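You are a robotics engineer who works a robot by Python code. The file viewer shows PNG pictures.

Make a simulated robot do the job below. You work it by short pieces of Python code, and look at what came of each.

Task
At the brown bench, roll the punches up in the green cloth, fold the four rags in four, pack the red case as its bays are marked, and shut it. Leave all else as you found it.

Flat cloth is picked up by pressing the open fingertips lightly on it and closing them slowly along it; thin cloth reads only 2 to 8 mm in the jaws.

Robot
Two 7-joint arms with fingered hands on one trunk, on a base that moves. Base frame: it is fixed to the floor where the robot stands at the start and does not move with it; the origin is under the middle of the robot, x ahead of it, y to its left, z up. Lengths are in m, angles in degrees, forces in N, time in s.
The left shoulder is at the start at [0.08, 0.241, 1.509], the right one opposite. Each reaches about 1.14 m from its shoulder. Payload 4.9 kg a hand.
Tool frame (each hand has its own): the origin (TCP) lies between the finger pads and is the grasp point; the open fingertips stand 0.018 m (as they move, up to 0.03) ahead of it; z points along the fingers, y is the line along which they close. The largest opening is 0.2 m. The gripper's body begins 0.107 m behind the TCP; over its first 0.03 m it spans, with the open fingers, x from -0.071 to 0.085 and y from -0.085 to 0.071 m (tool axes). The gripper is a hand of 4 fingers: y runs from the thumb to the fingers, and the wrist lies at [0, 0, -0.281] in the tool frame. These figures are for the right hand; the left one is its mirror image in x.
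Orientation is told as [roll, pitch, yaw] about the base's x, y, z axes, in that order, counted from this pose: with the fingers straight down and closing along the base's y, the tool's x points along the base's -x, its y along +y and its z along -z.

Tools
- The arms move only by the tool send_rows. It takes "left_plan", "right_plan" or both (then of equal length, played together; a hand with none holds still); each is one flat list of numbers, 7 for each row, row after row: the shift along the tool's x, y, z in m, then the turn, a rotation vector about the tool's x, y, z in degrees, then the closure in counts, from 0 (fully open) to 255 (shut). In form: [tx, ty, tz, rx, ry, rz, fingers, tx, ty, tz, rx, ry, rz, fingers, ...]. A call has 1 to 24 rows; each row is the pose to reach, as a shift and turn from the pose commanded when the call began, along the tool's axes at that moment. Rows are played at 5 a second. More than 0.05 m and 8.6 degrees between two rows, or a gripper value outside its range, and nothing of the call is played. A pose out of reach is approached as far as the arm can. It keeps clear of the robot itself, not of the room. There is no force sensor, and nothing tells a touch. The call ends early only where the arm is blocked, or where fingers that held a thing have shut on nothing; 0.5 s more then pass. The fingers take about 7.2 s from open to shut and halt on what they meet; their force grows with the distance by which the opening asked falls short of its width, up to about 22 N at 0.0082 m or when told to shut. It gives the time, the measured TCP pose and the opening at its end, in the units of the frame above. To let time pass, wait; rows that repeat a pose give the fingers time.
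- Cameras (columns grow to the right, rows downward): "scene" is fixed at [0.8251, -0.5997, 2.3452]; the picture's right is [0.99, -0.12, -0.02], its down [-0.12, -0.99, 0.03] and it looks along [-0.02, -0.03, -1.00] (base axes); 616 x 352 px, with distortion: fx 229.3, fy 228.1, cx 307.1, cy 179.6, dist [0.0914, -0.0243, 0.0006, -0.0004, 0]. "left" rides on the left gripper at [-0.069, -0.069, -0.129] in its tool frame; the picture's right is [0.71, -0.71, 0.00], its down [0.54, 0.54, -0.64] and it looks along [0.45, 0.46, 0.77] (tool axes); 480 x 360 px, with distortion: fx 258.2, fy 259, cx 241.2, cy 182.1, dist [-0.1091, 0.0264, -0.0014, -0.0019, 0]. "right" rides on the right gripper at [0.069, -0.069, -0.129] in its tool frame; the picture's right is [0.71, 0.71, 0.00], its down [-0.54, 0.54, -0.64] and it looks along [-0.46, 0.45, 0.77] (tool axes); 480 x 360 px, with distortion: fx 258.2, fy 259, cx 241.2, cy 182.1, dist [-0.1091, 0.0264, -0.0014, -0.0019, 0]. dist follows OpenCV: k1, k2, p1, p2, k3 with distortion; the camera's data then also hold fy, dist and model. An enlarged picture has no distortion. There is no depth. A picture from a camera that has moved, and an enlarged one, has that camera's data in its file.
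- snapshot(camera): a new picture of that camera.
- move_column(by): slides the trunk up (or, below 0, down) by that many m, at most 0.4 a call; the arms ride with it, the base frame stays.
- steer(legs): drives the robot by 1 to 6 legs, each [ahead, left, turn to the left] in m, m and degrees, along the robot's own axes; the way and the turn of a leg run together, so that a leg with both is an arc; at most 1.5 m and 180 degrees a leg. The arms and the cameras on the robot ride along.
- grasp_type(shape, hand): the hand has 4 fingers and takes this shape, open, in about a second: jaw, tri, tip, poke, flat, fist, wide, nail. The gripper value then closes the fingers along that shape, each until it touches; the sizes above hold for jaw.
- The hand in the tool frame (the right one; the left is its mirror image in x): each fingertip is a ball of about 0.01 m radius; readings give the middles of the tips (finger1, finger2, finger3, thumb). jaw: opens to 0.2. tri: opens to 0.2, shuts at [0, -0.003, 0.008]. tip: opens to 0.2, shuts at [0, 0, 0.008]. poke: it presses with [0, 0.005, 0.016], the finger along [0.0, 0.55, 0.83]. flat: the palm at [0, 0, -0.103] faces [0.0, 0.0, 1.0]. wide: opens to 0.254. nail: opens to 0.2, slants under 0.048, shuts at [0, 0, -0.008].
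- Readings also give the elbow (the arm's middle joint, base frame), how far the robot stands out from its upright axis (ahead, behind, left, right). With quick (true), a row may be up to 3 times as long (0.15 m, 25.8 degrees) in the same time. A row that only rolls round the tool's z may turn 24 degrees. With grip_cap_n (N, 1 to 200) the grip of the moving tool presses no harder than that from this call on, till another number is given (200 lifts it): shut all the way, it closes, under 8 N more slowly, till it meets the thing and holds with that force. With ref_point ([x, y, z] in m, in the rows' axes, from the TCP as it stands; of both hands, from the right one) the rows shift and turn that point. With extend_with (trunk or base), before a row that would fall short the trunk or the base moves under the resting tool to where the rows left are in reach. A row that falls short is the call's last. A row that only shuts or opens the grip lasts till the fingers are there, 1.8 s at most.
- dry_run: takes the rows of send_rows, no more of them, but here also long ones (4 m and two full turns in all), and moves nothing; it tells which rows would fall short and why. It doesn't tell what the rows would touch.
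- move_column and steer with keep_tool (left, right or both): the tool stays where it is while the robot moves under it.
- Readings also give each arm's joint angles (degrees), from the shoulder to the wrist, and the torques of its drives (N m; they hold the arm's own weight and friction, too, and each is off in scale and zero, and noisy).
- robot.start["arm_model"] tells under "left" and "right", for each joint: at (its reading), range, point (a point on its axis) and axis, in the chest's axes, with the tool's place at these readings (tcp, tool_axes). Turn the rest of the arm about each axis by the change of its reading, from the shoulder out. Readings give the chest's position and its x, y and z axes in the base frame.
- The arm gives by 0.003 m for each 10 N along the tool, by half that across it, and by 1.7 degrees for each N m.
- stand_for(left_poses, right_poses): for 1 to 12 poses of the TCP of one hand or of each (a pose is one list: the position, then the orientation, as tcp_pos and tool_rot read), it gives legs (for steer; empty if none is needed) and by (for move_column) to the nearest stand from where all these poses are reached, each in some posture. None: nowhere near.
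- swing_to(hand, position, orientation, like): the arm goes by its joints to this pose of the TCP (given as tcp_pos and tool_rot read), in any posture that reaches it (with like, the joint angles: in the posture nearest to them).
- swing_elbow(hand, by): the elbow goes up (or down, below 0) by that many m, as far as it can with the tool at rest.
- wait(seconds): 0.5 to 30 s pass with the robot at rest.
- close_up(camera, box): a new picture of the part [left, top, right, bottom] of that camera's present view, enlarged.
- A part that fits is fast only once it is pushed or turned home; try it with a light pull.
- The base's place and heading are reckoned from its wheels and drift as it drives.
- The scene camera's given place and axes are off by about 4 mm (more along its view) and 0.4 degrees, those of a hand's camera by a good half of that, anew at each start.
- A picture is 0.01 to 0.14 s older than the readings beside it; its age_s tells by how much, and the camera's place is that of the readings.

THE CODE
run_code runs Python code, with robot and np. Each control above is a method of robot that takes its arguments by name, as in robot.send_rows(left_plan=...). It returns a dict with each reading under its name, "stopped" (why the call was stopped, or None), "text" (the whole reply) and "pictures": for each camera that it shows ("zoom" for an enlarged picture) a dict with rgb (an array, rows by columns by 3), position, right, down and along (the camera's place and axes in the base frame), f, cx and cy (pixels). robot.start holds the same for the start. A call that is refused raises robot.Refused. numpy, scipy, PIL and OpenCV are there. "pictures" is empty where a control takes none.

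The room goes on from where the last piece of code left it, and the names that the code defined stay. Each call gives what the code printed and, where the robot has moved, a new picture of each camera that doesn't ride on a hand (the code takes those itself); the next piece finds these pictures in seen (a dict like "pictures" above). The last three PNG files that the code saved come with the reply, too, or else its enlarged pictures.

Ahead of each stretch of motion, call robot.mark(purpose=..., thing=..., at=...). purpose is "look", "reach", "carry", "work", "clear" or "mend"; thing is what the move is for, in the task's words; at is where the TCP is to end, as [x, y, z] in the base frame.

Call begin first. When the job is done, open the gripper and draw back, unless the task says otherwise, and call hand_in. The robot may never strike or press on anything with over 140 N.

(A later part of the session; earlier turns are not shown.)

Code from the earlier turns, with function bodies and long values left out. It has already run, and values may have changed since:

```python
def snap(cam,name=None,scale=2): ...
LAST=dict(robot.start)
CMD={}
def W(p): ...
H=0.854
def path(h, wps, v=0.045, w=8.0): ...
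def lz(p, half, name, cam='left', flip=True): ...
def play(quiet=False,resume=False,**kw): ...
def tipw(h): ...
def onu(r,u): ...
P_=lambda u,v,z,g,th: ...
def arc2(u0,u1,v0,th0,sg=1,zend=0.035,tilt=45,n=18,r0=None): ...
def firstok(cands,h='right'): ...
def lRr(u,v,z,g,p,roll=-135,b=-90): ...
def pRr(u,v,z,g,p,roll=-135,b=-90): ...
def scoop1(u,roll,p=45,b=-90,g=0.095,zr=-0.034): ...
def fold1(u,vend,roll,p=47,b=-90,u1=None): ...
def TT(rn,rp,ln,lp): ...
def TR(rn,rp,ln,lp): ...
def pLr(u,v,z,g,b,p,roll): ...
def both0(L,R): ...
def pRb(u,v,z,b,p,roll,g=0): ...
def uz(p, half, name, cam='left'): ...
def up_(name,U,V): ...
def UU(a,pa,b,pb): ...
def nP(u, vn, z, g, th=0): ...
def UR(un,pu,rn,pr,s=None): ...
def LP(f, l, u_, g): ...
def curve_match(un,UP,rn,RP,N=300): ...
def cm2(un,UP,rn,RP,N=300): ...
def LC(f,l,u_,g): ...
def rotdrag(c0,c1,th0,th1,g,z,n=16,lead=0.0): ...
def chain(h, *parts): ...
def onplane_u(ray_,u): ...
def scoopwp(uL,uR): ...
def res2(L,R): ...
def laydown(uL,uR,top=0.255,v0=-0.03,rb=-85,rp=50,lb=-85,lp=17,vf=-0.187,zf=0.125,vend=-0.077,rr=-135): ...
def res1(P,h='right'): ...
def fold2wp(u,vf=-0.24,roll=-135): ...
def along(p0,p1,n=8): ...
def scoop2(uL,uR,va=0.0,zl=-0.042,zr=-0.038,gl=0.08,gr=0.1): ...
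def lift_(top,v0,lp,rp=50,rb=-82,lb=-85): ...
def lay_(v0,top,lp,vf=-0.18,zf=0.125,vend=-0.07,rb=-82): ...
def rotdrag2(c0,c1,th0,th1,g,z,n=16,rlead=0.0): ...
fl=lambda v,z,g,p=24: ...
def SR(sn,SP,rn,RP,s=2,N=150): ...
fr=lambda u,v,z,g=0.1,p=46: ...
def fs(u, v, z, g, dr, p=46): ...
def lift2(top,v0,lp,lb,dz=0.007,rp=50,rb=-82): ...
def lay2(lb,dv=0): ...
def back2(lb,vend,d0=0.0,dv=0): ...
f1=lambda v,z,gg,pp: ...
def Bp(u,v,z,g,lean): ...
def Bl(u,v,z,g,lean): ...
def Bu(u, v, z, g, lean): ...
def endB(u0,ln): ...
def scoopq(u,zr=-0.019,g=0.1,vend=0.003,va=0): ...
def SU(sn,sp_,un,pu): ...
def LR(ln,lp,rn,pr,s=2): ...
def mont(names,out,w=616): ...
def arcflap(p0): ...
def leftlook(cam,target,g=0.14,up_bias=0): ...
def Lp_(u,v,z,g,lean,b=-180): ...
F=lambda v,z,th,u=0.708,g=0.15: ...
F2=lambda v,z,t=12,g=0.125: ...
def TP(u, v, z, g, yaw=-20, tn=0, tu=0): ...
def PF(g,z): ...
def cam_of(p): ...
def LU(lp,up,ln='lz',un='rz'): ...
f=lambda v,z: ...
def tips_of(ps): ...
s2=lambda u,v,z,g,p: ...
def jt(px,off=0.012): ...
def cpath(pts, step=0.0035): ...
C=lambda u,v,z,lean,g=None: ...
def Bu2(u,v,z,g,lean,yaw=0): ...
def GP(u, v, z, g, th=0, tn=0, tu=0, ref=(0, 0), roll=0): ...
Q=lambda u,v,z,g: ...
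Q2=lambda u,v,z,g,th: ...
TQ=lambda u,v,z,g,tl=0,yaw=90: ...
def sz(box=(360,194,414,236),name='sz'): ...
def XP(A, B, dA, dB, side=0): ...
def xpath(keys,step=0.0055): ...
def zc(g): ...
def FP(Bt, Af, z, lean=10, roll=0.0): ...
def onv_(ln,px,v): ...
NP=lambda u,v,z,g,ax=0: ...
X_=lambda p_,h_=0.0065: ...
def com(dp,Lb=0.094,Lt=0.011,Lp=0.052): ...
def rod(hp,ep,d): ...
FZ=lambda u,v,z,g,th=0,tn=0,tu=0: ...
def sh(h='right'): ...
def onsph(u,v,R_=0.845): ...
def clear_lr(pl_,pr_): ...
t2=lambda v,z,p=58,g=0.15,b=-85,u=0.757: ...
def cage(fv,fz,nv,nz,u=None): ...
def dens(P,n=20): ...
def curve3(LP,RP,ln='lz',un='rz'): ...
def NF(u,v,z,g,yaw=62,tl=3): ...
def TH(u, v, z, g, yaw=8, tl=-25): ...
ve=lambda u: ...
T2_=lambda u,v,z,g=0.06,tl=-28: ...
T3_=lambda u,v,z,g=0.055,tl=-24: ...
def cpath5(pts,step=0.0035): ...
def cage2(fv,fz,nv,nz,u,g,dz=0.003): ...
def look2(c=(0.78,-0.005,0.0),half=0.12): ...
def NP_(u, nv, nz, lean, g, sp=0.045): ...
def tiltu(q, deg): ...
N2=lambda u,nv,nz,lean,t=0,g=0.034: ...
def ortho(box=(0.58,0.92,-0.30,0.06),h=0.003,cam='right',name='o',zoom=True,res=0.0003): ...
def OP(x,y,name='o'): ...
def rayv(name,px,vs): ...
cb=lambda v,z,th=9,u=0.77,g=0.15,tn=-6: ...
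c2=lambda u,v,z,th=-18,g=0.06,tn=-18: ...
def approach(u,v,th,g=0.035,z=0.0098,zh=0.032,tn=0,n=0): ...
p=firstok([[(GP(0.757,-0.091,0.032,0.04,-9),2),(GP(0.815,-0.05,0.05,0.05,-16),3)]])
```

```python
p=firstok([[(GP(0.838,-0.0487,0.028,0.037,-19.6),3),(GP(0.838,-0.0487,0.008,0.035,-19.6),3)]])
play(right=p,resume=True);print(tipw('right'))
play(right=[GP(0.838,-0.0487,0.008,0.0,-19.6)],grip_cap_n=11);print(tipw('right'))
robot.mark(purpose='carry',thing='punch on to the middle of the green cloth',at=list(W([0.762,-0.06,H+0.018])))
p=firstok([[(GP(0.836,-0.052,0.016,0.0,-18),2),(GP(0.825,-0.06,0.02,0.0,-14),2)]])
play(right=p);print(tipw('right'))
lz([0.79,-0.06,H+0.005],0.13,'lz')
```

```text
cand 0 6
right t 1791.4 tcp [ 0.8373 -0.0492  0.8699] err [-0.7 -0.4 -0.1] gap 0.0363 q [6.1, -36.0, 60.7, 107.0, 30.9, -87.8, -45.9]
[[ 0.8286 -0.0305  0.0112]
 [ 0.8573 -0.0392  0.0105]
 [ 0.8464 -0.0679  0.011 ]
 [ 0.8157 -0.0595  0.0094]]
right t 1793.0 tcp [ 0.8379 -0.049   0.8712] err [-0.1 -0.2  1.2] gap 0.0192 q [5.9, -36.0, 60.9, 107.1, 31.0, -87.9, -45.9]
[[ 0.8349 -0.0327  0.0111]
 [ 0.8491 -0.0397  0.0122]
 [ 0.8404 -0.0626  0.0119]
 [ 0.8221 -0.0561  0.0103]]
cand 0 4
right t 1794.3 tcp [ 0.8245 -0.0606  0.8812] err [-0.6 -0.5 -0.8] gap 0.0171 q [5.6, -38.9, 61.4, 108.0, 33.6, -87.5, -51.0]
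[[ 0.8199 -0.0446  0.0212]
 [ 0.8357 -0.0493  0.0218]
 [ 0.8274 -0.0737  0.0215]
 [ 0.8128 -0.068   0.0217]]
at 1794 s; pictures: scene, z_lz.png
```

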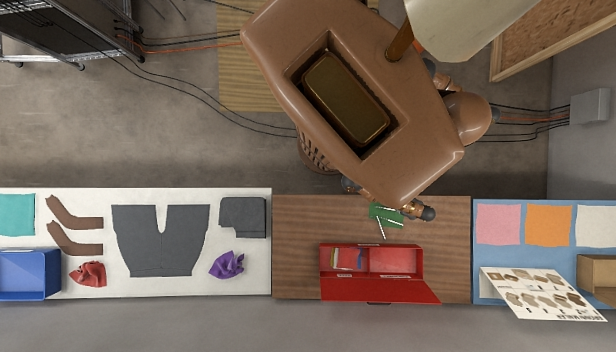

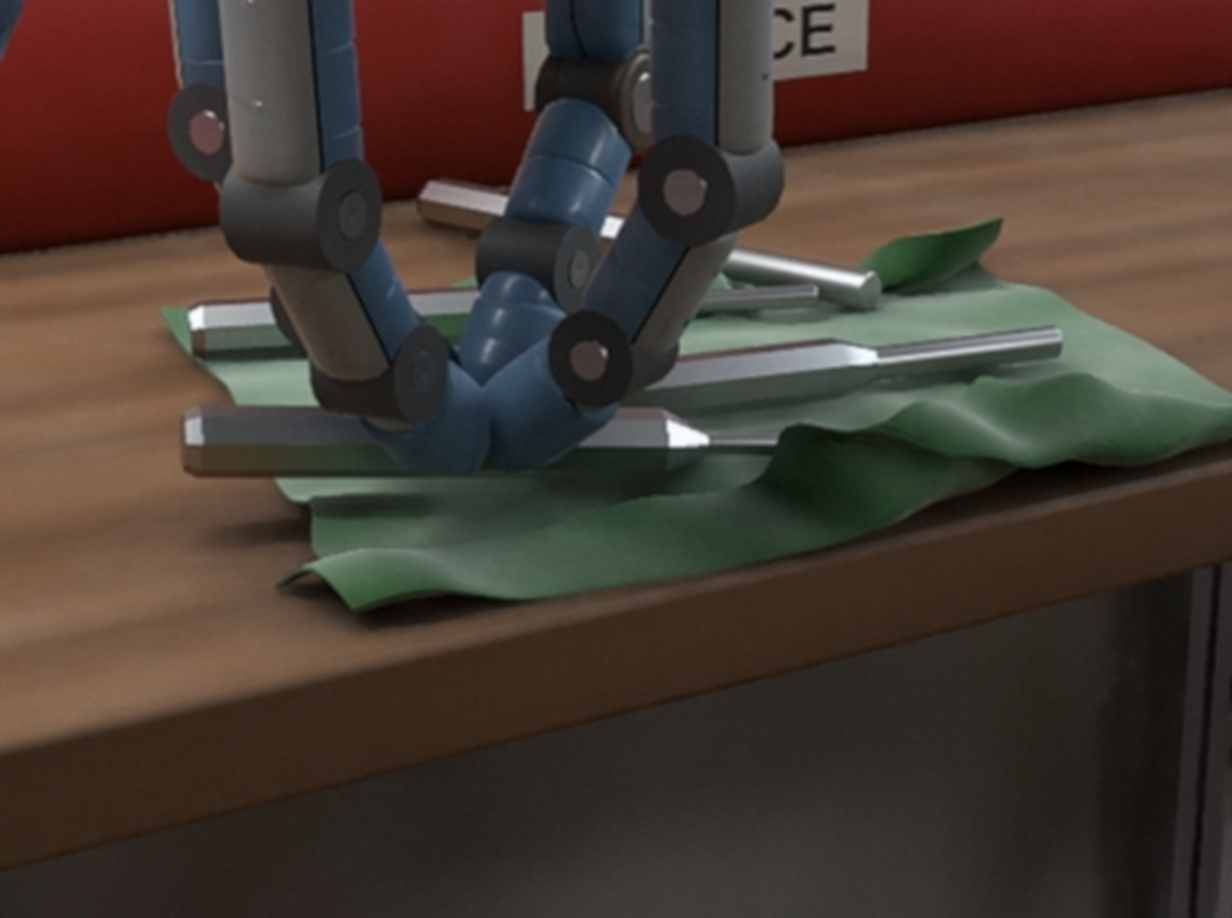

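```python
th0=-9;e1=np.array([np.cos(np.radians(th0)),np.sin(np.radians(th0))]);e2=np.array([-e1[1],e1[0]]);D0=np.array([0.757,-0.093])
at_=lambda n,a=0:D0+e2*n+e1*a
p=firstok([[(GP(*at_(0.031,0.03),0.02,0.0,-10),2),(GP(*at_(0.0325),0.017,0.0,th0),3),(GP(*at_(0.0325),0.0098,0.0,th0),2)]])
play(right=p,quiet=True);print(tipw('right'))
play(right=[GP(*at_(0.0325),0.0115,0.03,th0)],resume=True,quiet=True)
nd=lambda n,z=0.0108,tn=25,s=1,g=0.034:GP(*at_(n),z,g,th0,tn*s,0,(0,s))
p=firstok([[(nd(0.051,0.011,25),4),(nd(0.0285),4)]])
play(right=p,resume=True);print(tipw('right'))
lz([0.76,-0.08,H+0.005],0.13,'lz');ortho((0.66,0.90,-0.15,0.01),0.005,res=0.0002)
```

```text
cand 0 7
[[ 0.7555 -0.0458  0.0136]
 [ 0.7716 -0.0491  0.0143]
 [ 0.7654 -0.0741  0.0141]
 [ 0.7503 -0.0697  0.0142]]
cand 0 8
right t 1798.9 tcp [ 0.7591 -0.0784  0.8788] err [-0.2 -0.1 -1.2] gap 0.0339 q [10.9, -47.9, 41.8, 115.9, 5.1, -80.4, -37.3]
[[ 0.742  -0.0608  0.0105]
 [ 0.7805 -0.0676  0.0099]
 [ 0.774  -0.101   0.0249]
 [ 0.7369 -0.0958  0.0261]]
at 1799 s; pictures: scene, z_lz.png, z_o.png
```

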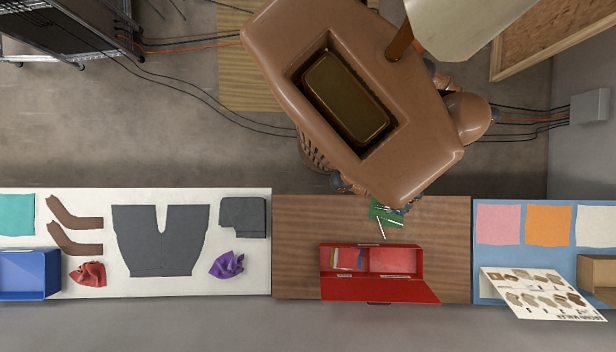

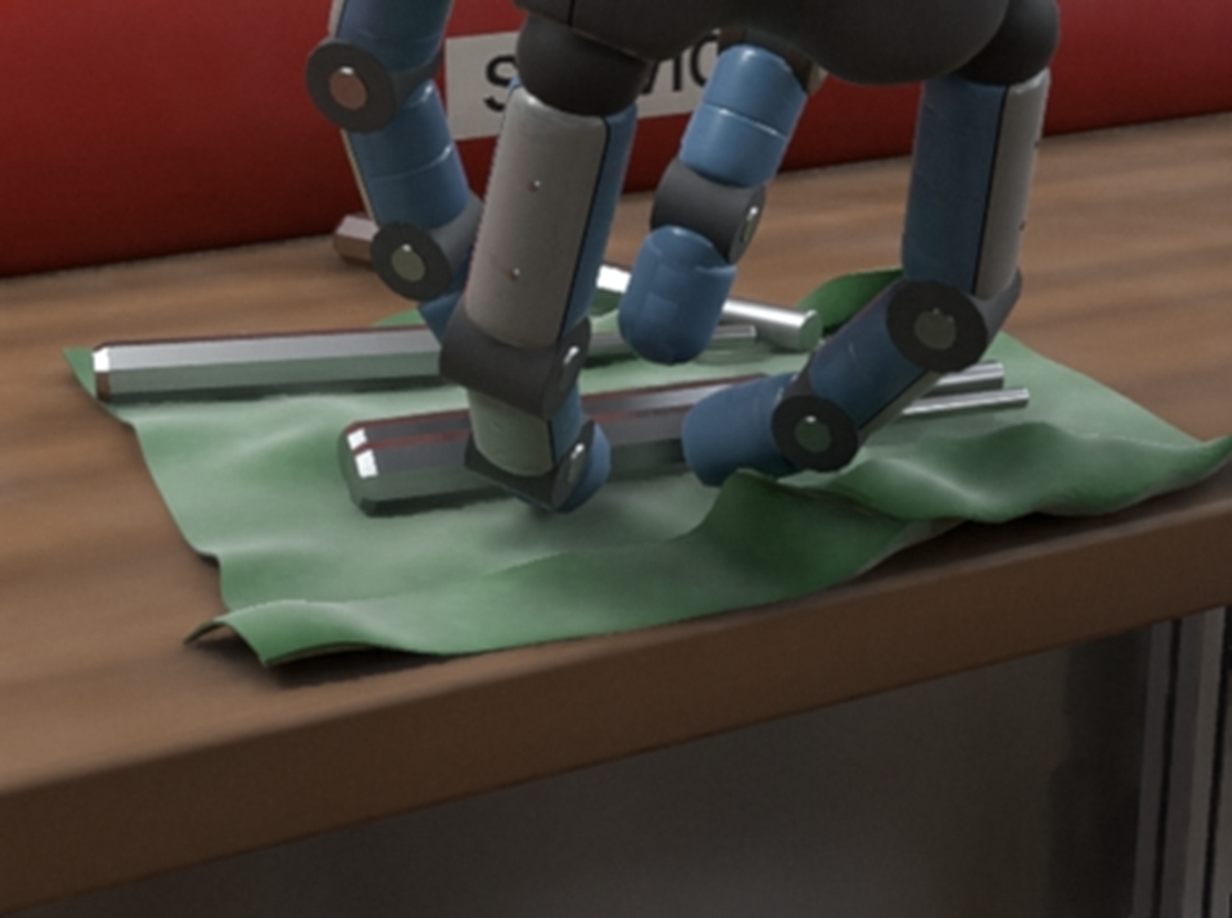

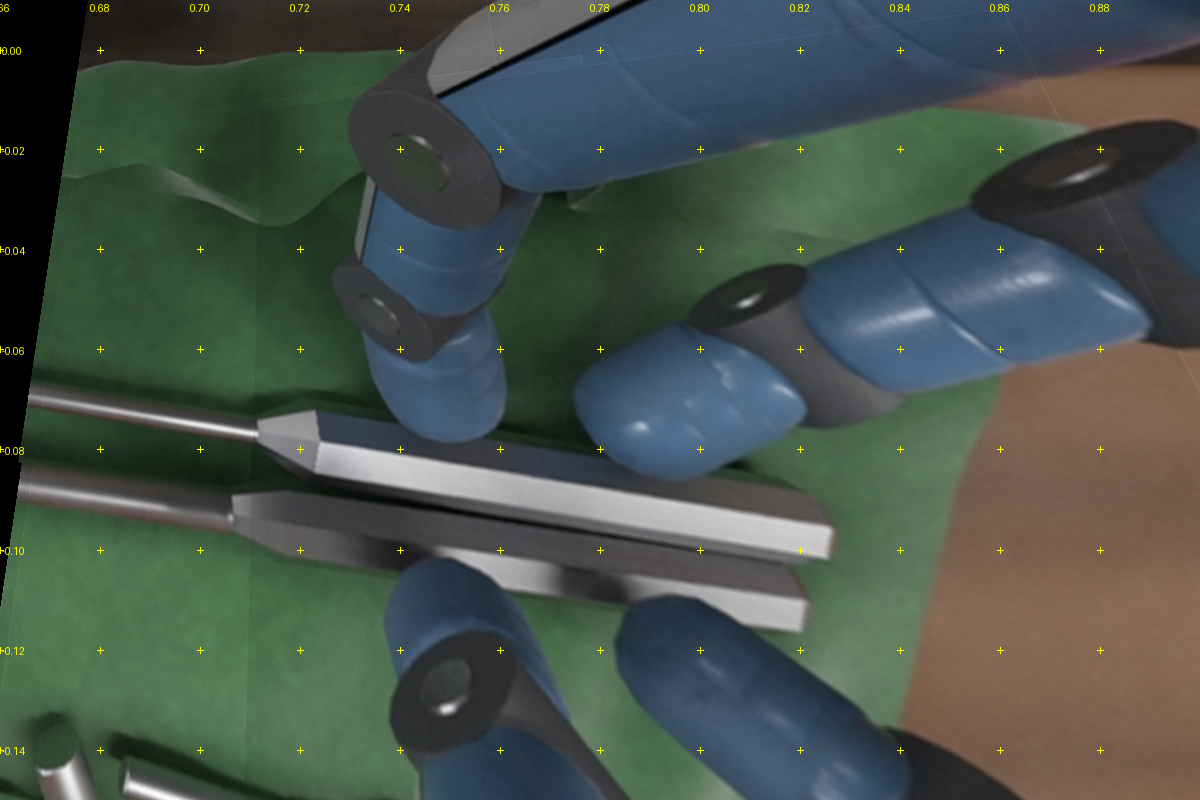

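```python
robot.mark(purpose='reach',thing='punch',at=list(W([0.782,-0.178,H+0.016])))
p=firstok([[(nd(0.032,0.03),2),(GP(0.77,-0.135,0.05,0.036,-15,10),2),(GP(0.781,-0.1772,0.035,0.037,-21,0),3),(GP(0.781,-0.1772,0.02,0.036,-21,0),2)]])
play(right=p,resume=True);print(tipw('right'))
ortho((0.68,0.88,-0.24,-0.08),0.005,res=0.00018)
```

```text
cand 0 10
right t 1801.3 tcp [ 0.7804 -0.1774  0.8807] err [-0.6 -0.1 -1.3] gap 0.036 q [-1.1, -44.4, 72.8, 95.8, 42.6, -82.0, -53.9]
[[ 0.769  -0.1518  0.0185]
 [ 0.806  -0.166   0.0186]
 [ 0.7919 -0.2028  0.0188]
 [ 0.7548 -0.1887  0.0188]]
at 1801 s; pictures: scene, z_o.png
```

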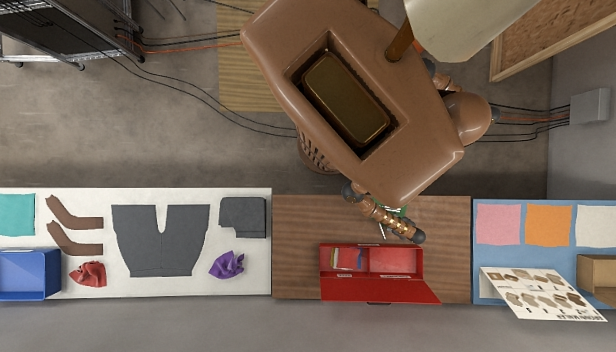

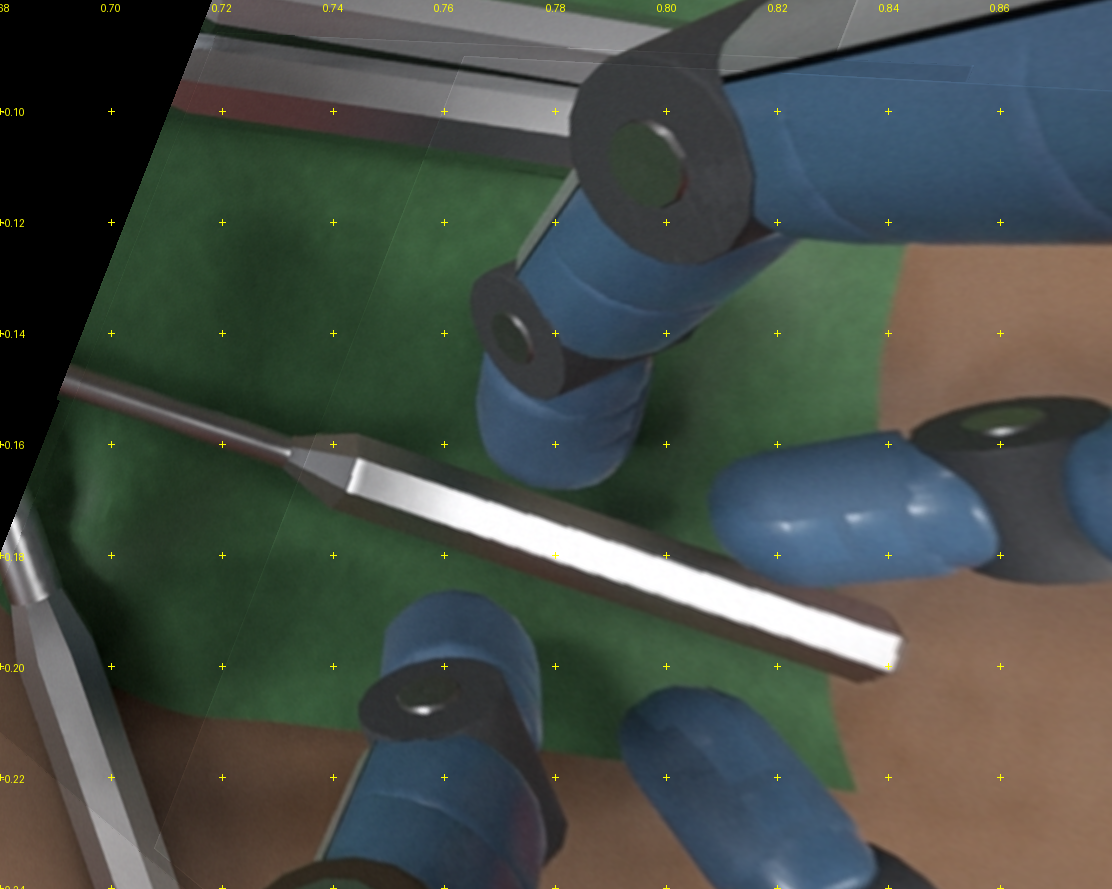

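```python
play(right=path('right',[(GP(0.781,-0.1762,0.008,0.036,-18.5),3)]),resume=True,quiet=True)
play(right=[GP(0.781,-0.1762,0.008,0.0,-18.5)],grip_cap_n=11);print(tipw('right'))
robot.mark(purpose='carry',thing='punch on to the middle of the green cloth',at=list(W([0.752,-0.13,H+0.018])))
p=firstok([[(GP(0.781,-0.175,0.021,0.0,-18.5),3),(GP(*at_(-0.047,0.014),0.024,0.0,-13),3),(GP(*at_(-0.0375,0.001),0.018,0.0,th0),3),(GP(*at_(-0.0375,0.001),0.0105,0.0,th0),2)]])
play(right=p);print(tipw('right'))
lz([0.76,-0.11,H+0.005],0.13,'lz');ortho((0.66,0.90,-0.2,-0.04),0.005,res=0.0002)
```

```text
right t 1803.8 tcp [ 0.7799 -0.1763  0.871 ] err [-1.1  0.   1. ] gap 0.0201 q [-1.7, -44.7, 71.9, 94.5, 42.6, -80.7, -56.3]
[[ 0.7768 -0.1618  0.0103]
 [ 0.7926 -0.1675  0.0111]
 [ 0.7816 -0.1914  0.0117]
 [ 0.766  -0.1834  0.011 ]]
cand 0 11
right t 1806.3 tcp [ 0.7516 -0.1306  0.872 ] err [-0.5 -0.4 -0.5] gap 0.0201 q [6.0, -47.2, 63.2, 102.1, 41.7, -79.5, -62.1]
[[ 0.7463 -0.1168  0.0113]
 [ 0.7628 -0.1199  0.0121]
 [ 0.756  -0.1457  0.0128]
 [ 0.7391 -0.1399  0.012 ]]
at 1807 s; pictures: scene, z_lz.png, z_o.png
```

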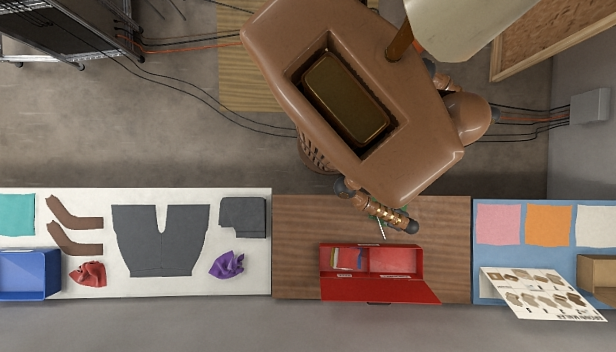

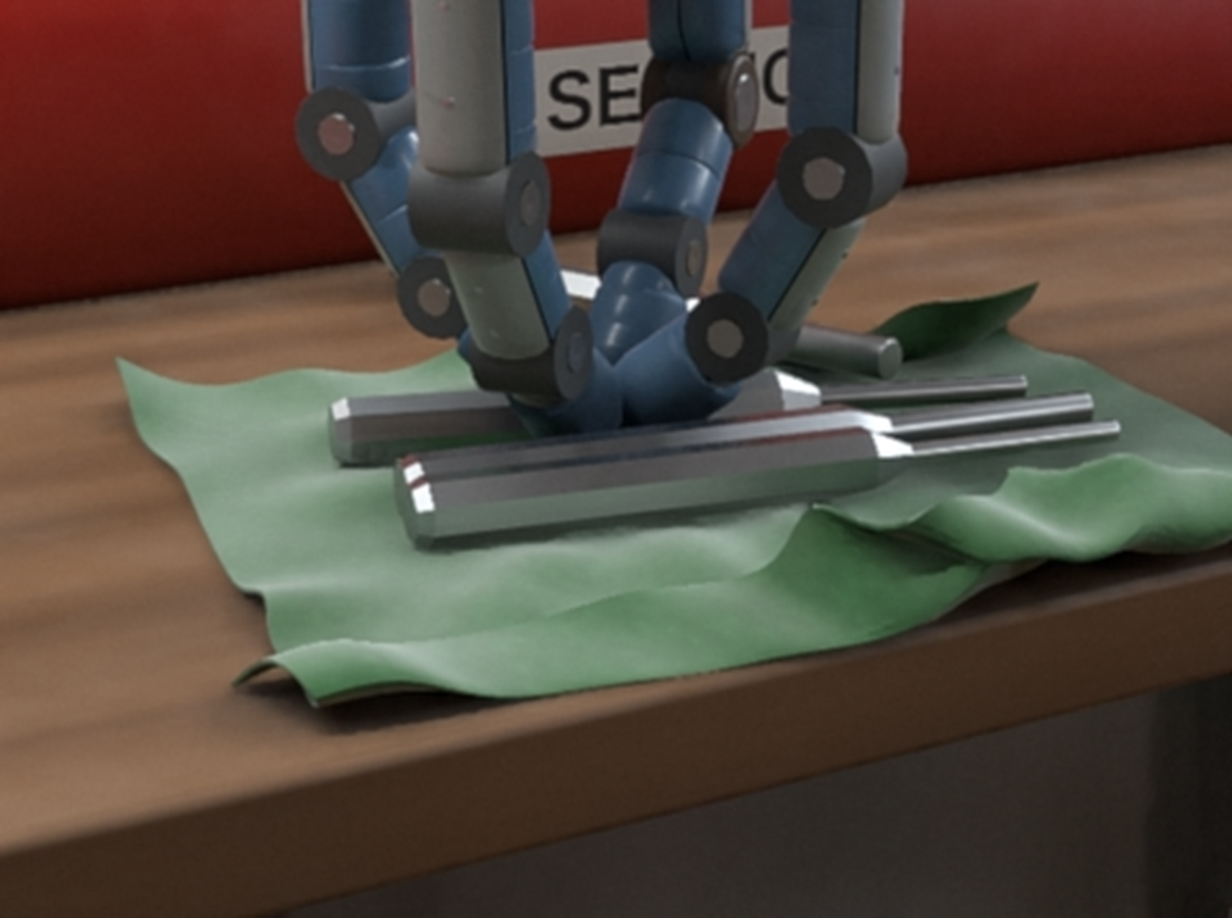

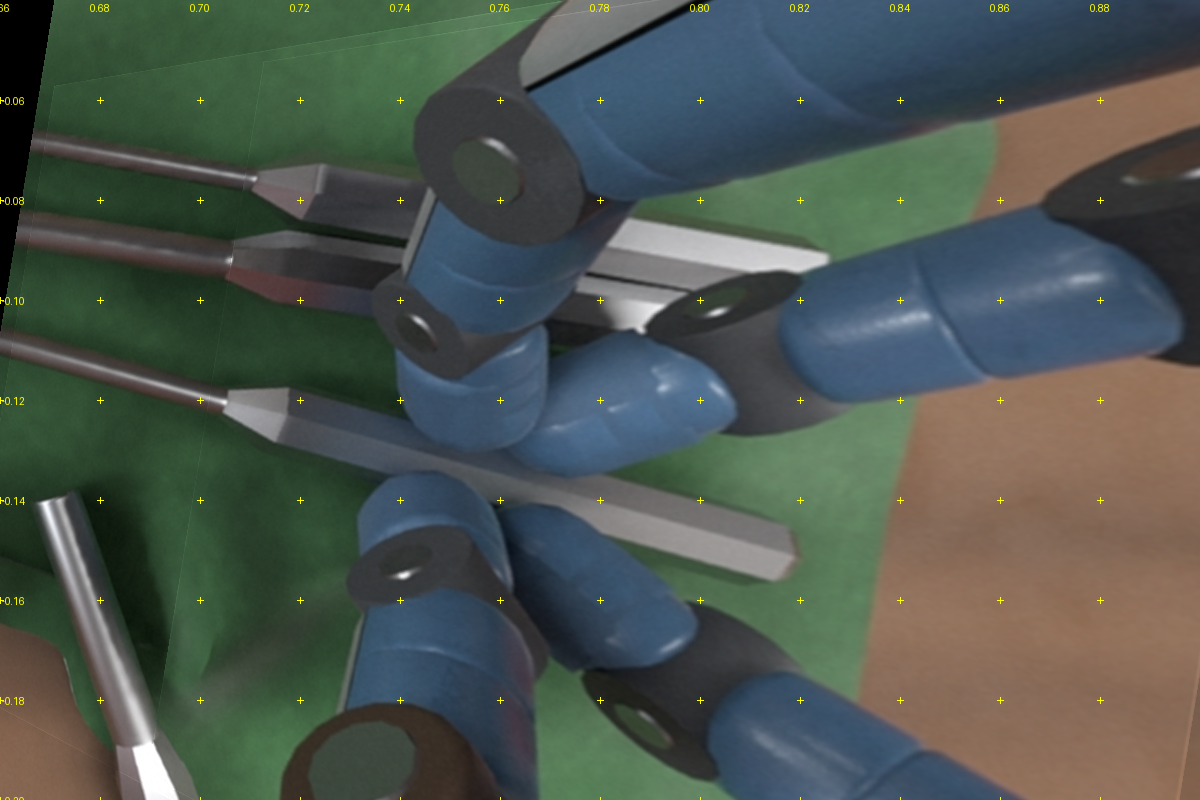

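```python
play(right=[GP(*at_(-0.0375,0.001),0.0098,0.031,th0-1)],resume=True,quiet=True)
p=firstok([[(nd(-0.057,0.011,24,-1),4),(nd(-0.032,0.0108,24,-1),4)]])
play(right=p,resume=True);print(tipw('right'))
robot.mark(purpose='reach',thing='punch',at=list(W([0.704,-0.235,H+0.016])))
p=firstok([[(nd(-0.036,0.03,20,-1),2),GP(0.72,-0.17,0.06,0.04,-30,-5)]])
play(right=p,resume=True)
lz([0.76,-0.11,H+0.005],0.13,'lz');ortho((0.62,0.88,-0.31,-0.05),0.004,res=0.00025)
```

```text
cand 0 8
right t 1809.7 tcp [ 0.753  -0.1113  0.8792] err [-1.2 -0.3 -0.5] gap 0.0345 q [-2.1, -46.6, 74.3, 86.9, 66.9, -88.4, -75.5]
[[ 0.7374 -0.0881  0.0259]
 [ 0.7746 -0.0944  0.0258]
 [ 0.7693 -0.1293  0.0094]
 [ 0.7317 -0.1219  0.0098]]
cand 0 6
right t 1811.4 tcp [ 0.7187 -0.1716  0.9215] err [-1.  -0.9 -0.5] gap 0.0402 q [7.5, -48.1, 72.9, 100.6, 50.6, -85.3, -51.1]
at 1811 s; pictures: scene, z_lz.png, z_o.png
```

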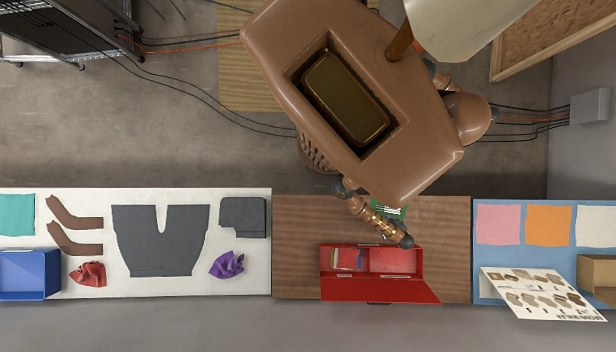

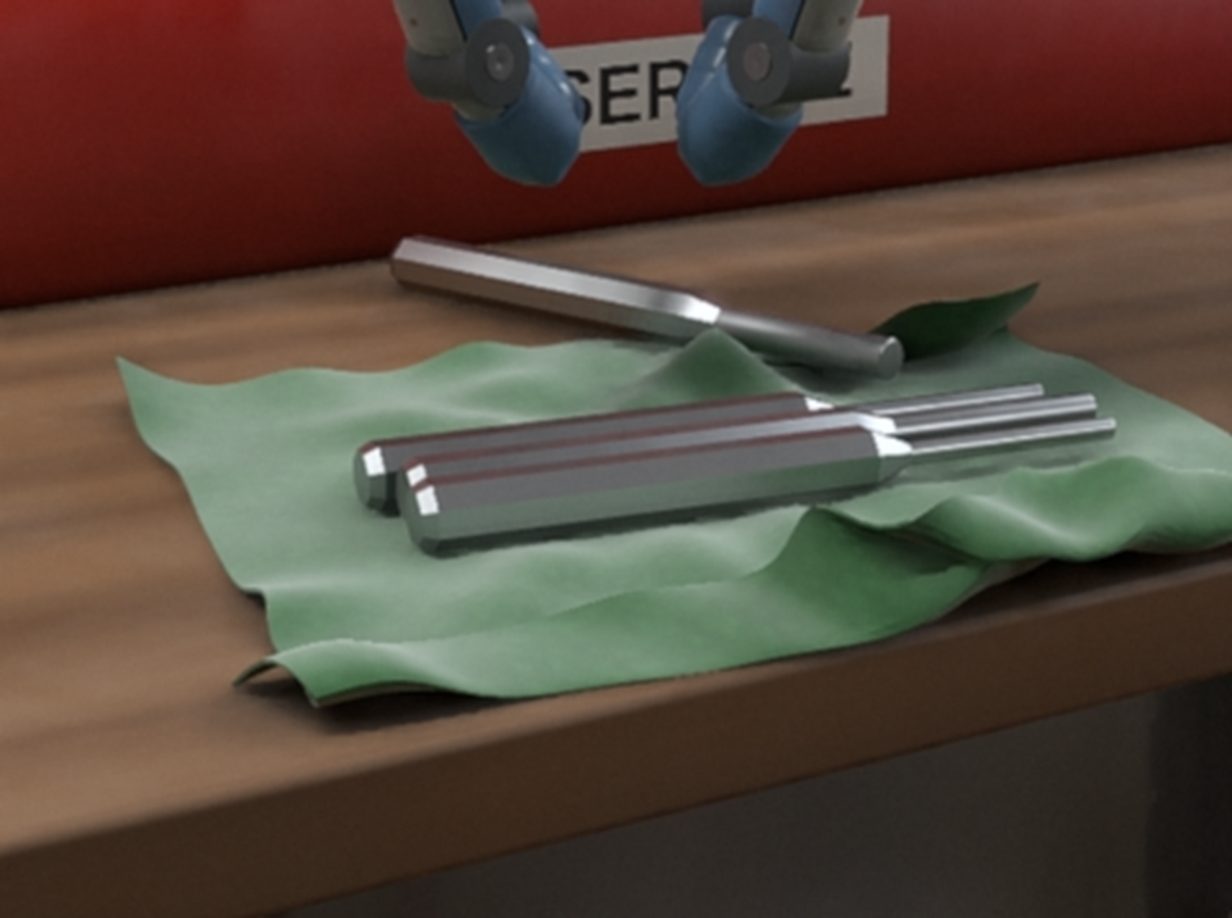

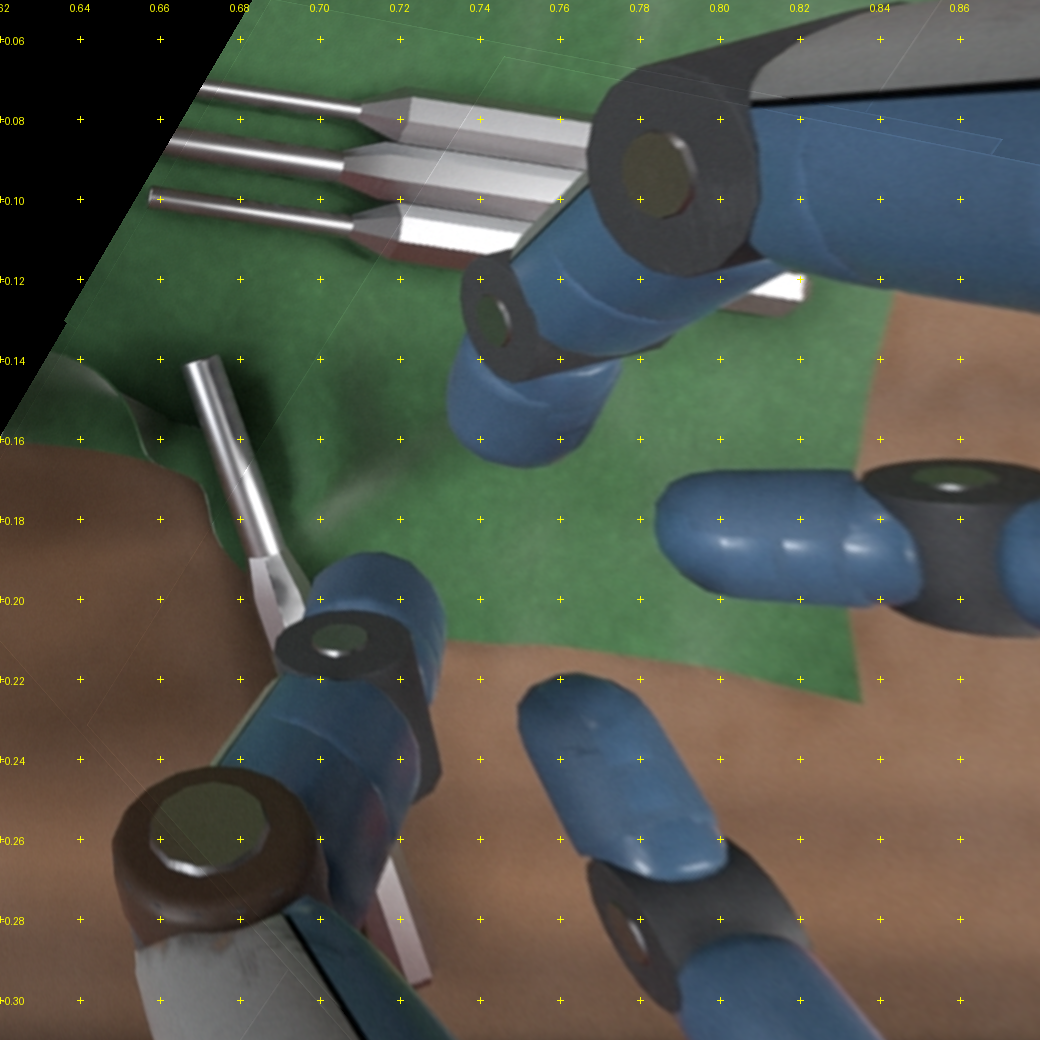

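```python
p=firstok([[(GP(0.703,-0.225,0.04,0.038,-65,0),5),(GP(0.7015,-0.2305,0.02,0.036,-71.4,0),2)]])
play(right=p,resume=True);print(tipw('right'),cam_of(CMD['right']))
ortho((0.62,0.80,-0.31,-0.14),0.003,res=0.00017)
```

```text
cand 0 7
right t 1813.4 tcp [ 0.7002 -0.2307  0.8814] err [-1.3 -0.1 -0.6] gap 0.0351 q [5.0, -39.5, 82.5, 90.1, 39.6, -85.1, -20.5]
[[ 0.7126 -0.2056  0.0191]
 [ 0.7247 -0.2425  0.0197]
 [ 0.6879 -0.2564  0.0193]
 [ 0.6765 -0.2186  0.0195]] (array([ 0.67 , -0.138,  0.157]), array([ 0.2 , -0.61, -0.77]))
at 1813 s; pictures: scene, z_o.png
```

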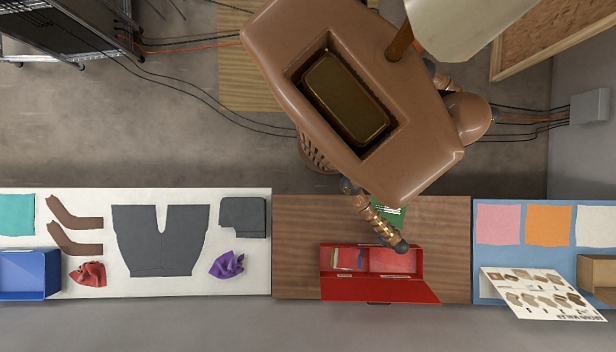

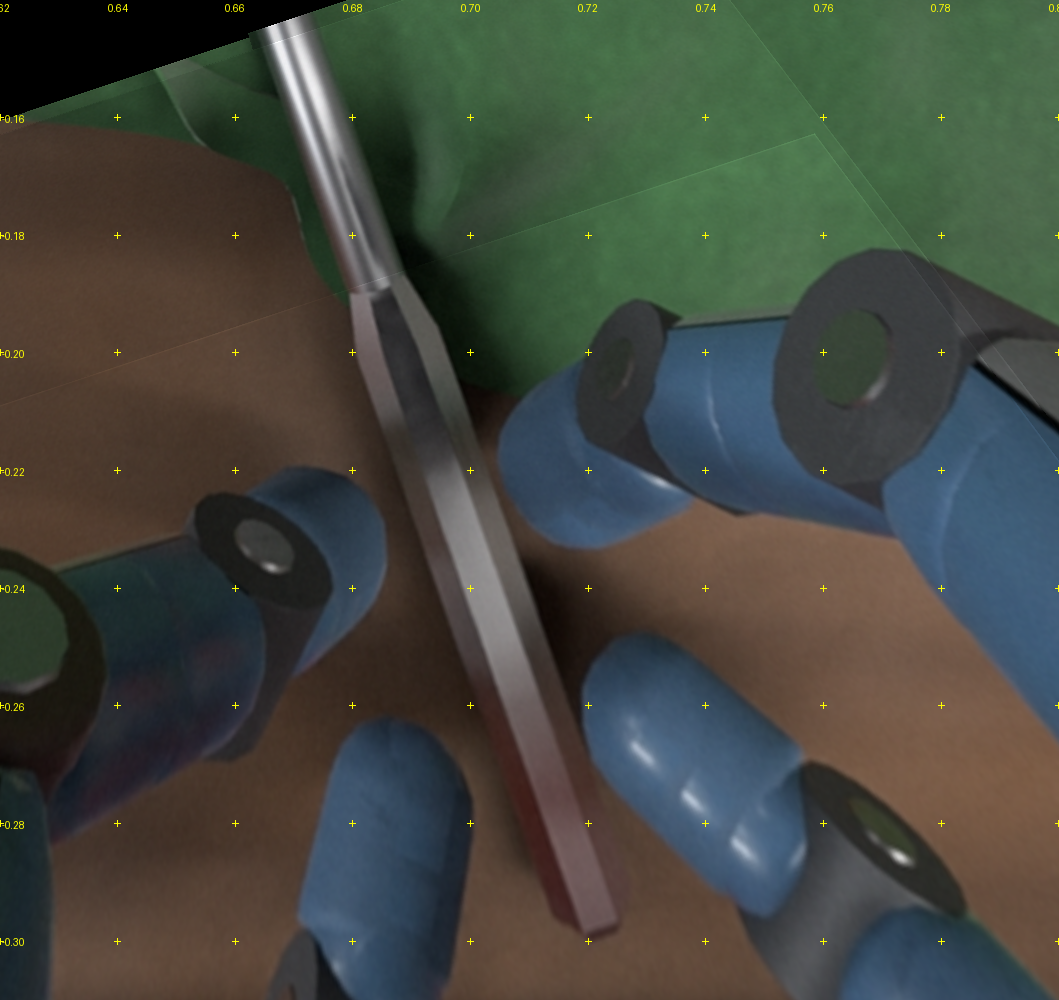

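```python
play(right=path('right',[(GP(0.703,-0.2305,0.0075,0.036,-71.4),3)]),resume=True,quiet=True);print(tipw('right'))
play(right=[GP(0.703,-0.2305,0.0075,0.0,-71.4)],grip_cap_n=11);print(tipw('right'))
robot.mark(purpose='carry',thing='punch on to the middle of the green cloth',at=list(W([0.751,-0.09,H+0.03])))
p=firstok([[(GP(0.703,-0.229,0.02,0.0,-71.4),3),(GP(0.708,-0.205,0.04,0.0,-60),3),(GP(0.735,-0.125,0.042,0.0,-25),6),(GP(*at_(0.002,-0.006),0.036,0.0,th0),4)]])
play(right=p);print(tipw('right'))
lz([0.76,-0.09,H+0.015],0.12,'lz');ortho((0.64,0.86,-0.17,-0.02),0.005,res=0.00018)
```

```text
[[ 0.7133 -0.2056  0.0072]
 [ 0.7255 -0.2424  0.0079]
 [ 0.6886 -0.2564  0.0076]
 [ 0.6772 -0.2187  0.0077]]
right t 1815.9 tcp [ 0.7017 -0.2305  0.8703] err [-1.3  0.1  0.8] gap 0.0231 q [4.5, -39.1, 82.3, 88.6, 39.2, -83.7, -20.9]
[[ 0.712  -0.2172  0.0104]
 [ 0.7175 -0.2347  0.0119]
 [ 0.692  -0.2427  0.011 ]
 [ 0.6861 -0.2228  0.0104]]
cand 0 16
STOPPED: stopped in row 14 (right hand): the held thing left the tool; the commanded pose is now the measured one
stopped in row 14 (right hand): the held thing left the tool; the commanded pose is now the measured one
Traceback (most recent call last):
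  File "code727", line 5, in <module>
    play(right=p);print(tipw('right'))
    ~~~~^^^^^^^^^
  File "code155", line 15, in play
    raise Halt(r['stopped'])
Halt: stopped in row 14 (right hand): the held thing left the tool; the commanded pose is now the measured one
at 1819 s; pictures: scene
```

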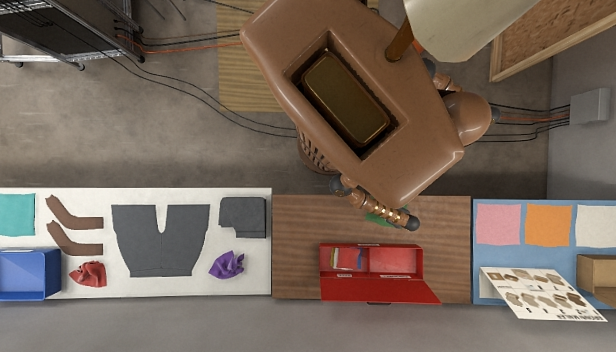

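```python
print(tipw('right'),LAST['right_finger_gap'])
lz([0.75,-0.13,H+0.01],0.15,'lz');ortho((0.62,0.88,-0.28,-0.02),0.005,res=0.00024);snap('right','r')
```

```text
[[ 0.7371 -0.0985  0.0367]
 [ 0.753  -0.103   0.0376]
 [ 0.7474 -0.12    0.0366]
 [ 0.7309 -0.1145  0.0373]] 0.0009
at 1819 s; pictures: z_lz.png, z_o.png, s_r.png
```

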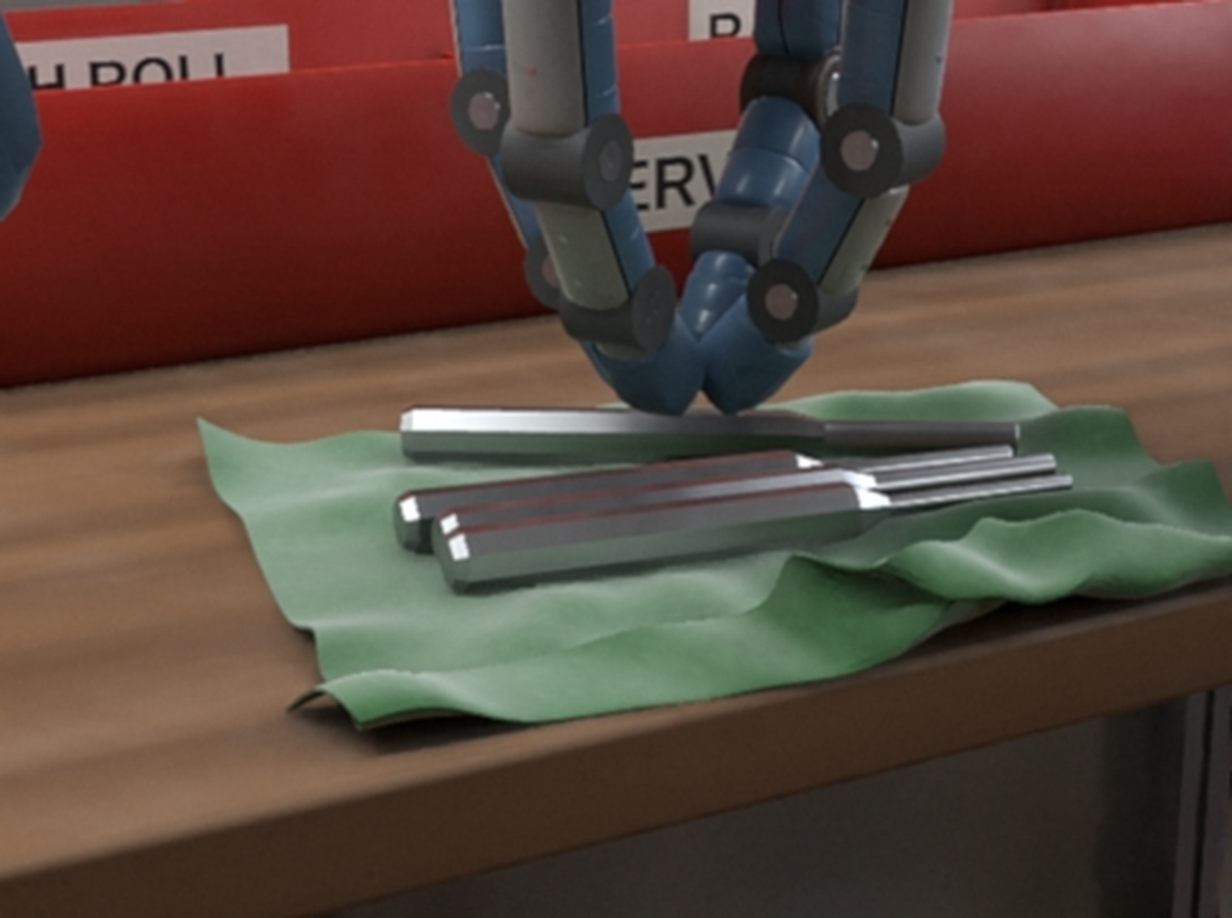

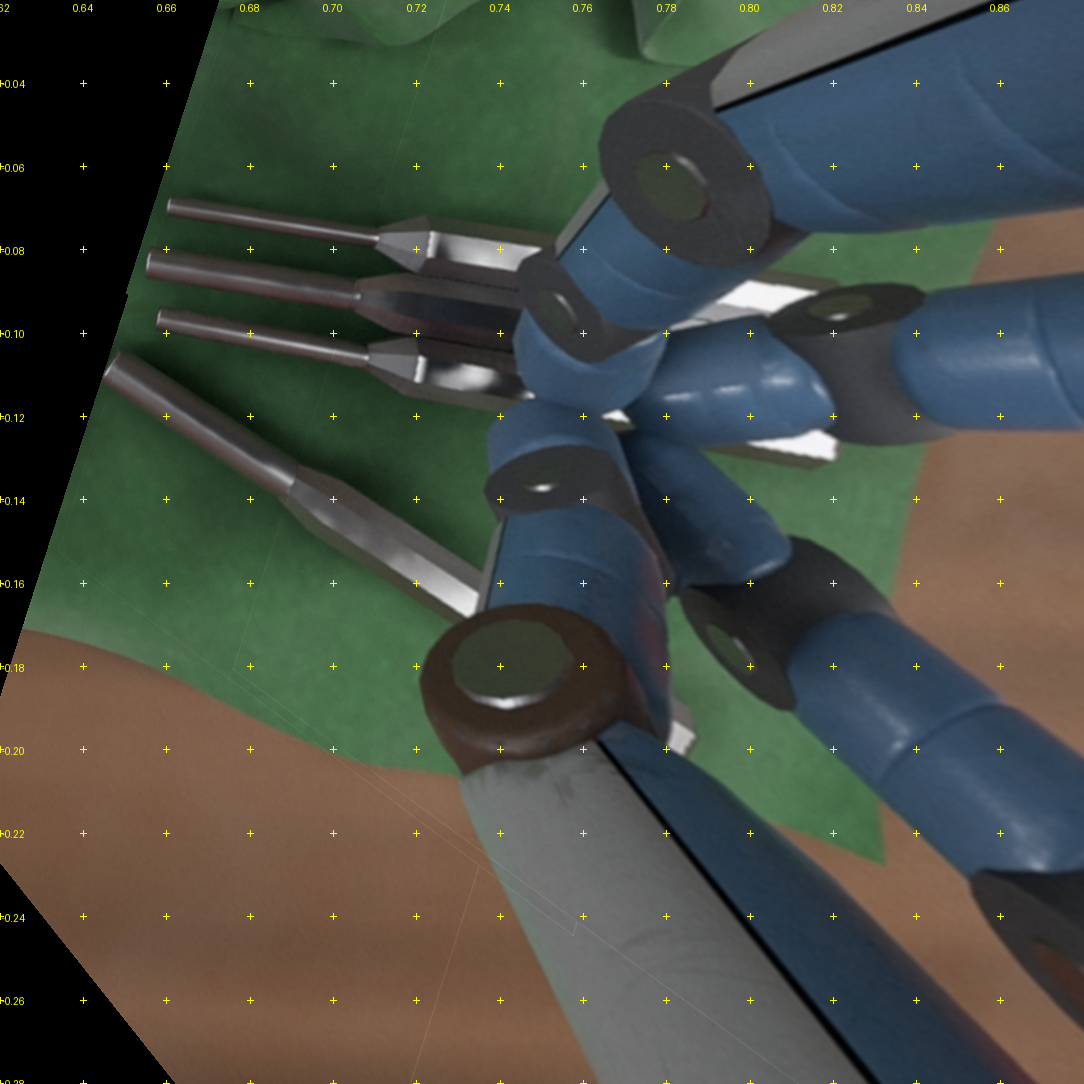

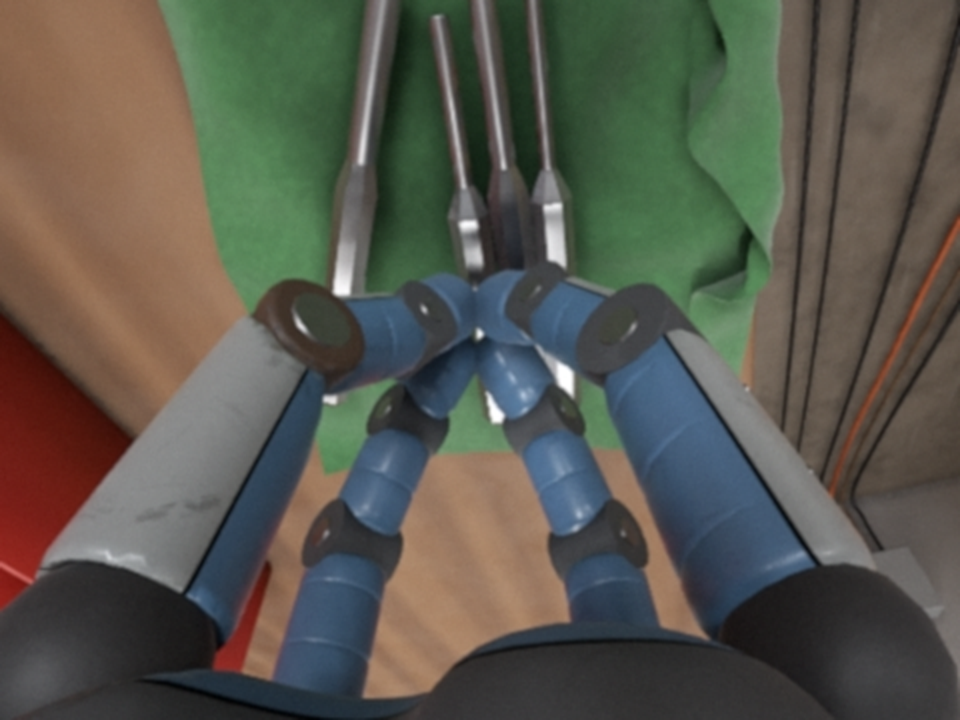

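```python
robot.mark(purpose='mend',thing='punch: grip it anew',at=list(W([0.7275,-0.157,H+0.015])))
p=firstok([[(GP(0.730,-0.15,0.038,0.036,-30),7),(GP(0.7275,-0.157,0.02,0.036,-33),2)]])
play(right=p,resume=True);print(tipw('right'))
ortho((0.64,0.82,-0.22,-0.08),0.005,res=0.00016)
```

```text
cand 0 9
right t 1821.3 tcp [ 0.7275 -0.1569  0.8822] err [-0.   0.1  0.2] gap 0.0366 q [8.5, -45.7, 67.3, 100.7, 41.8, -81.8, -44.5]
[[ 0.7215 -0.1297  0.02  ]
 [ 0.7554 -0.1512  0.0209]
 [ 0.7326 -0.1831  0.0209]
 [ 0.7013 -0.1627  0.0202]]
at 1821 s; pictures: scene, z_o.png
```

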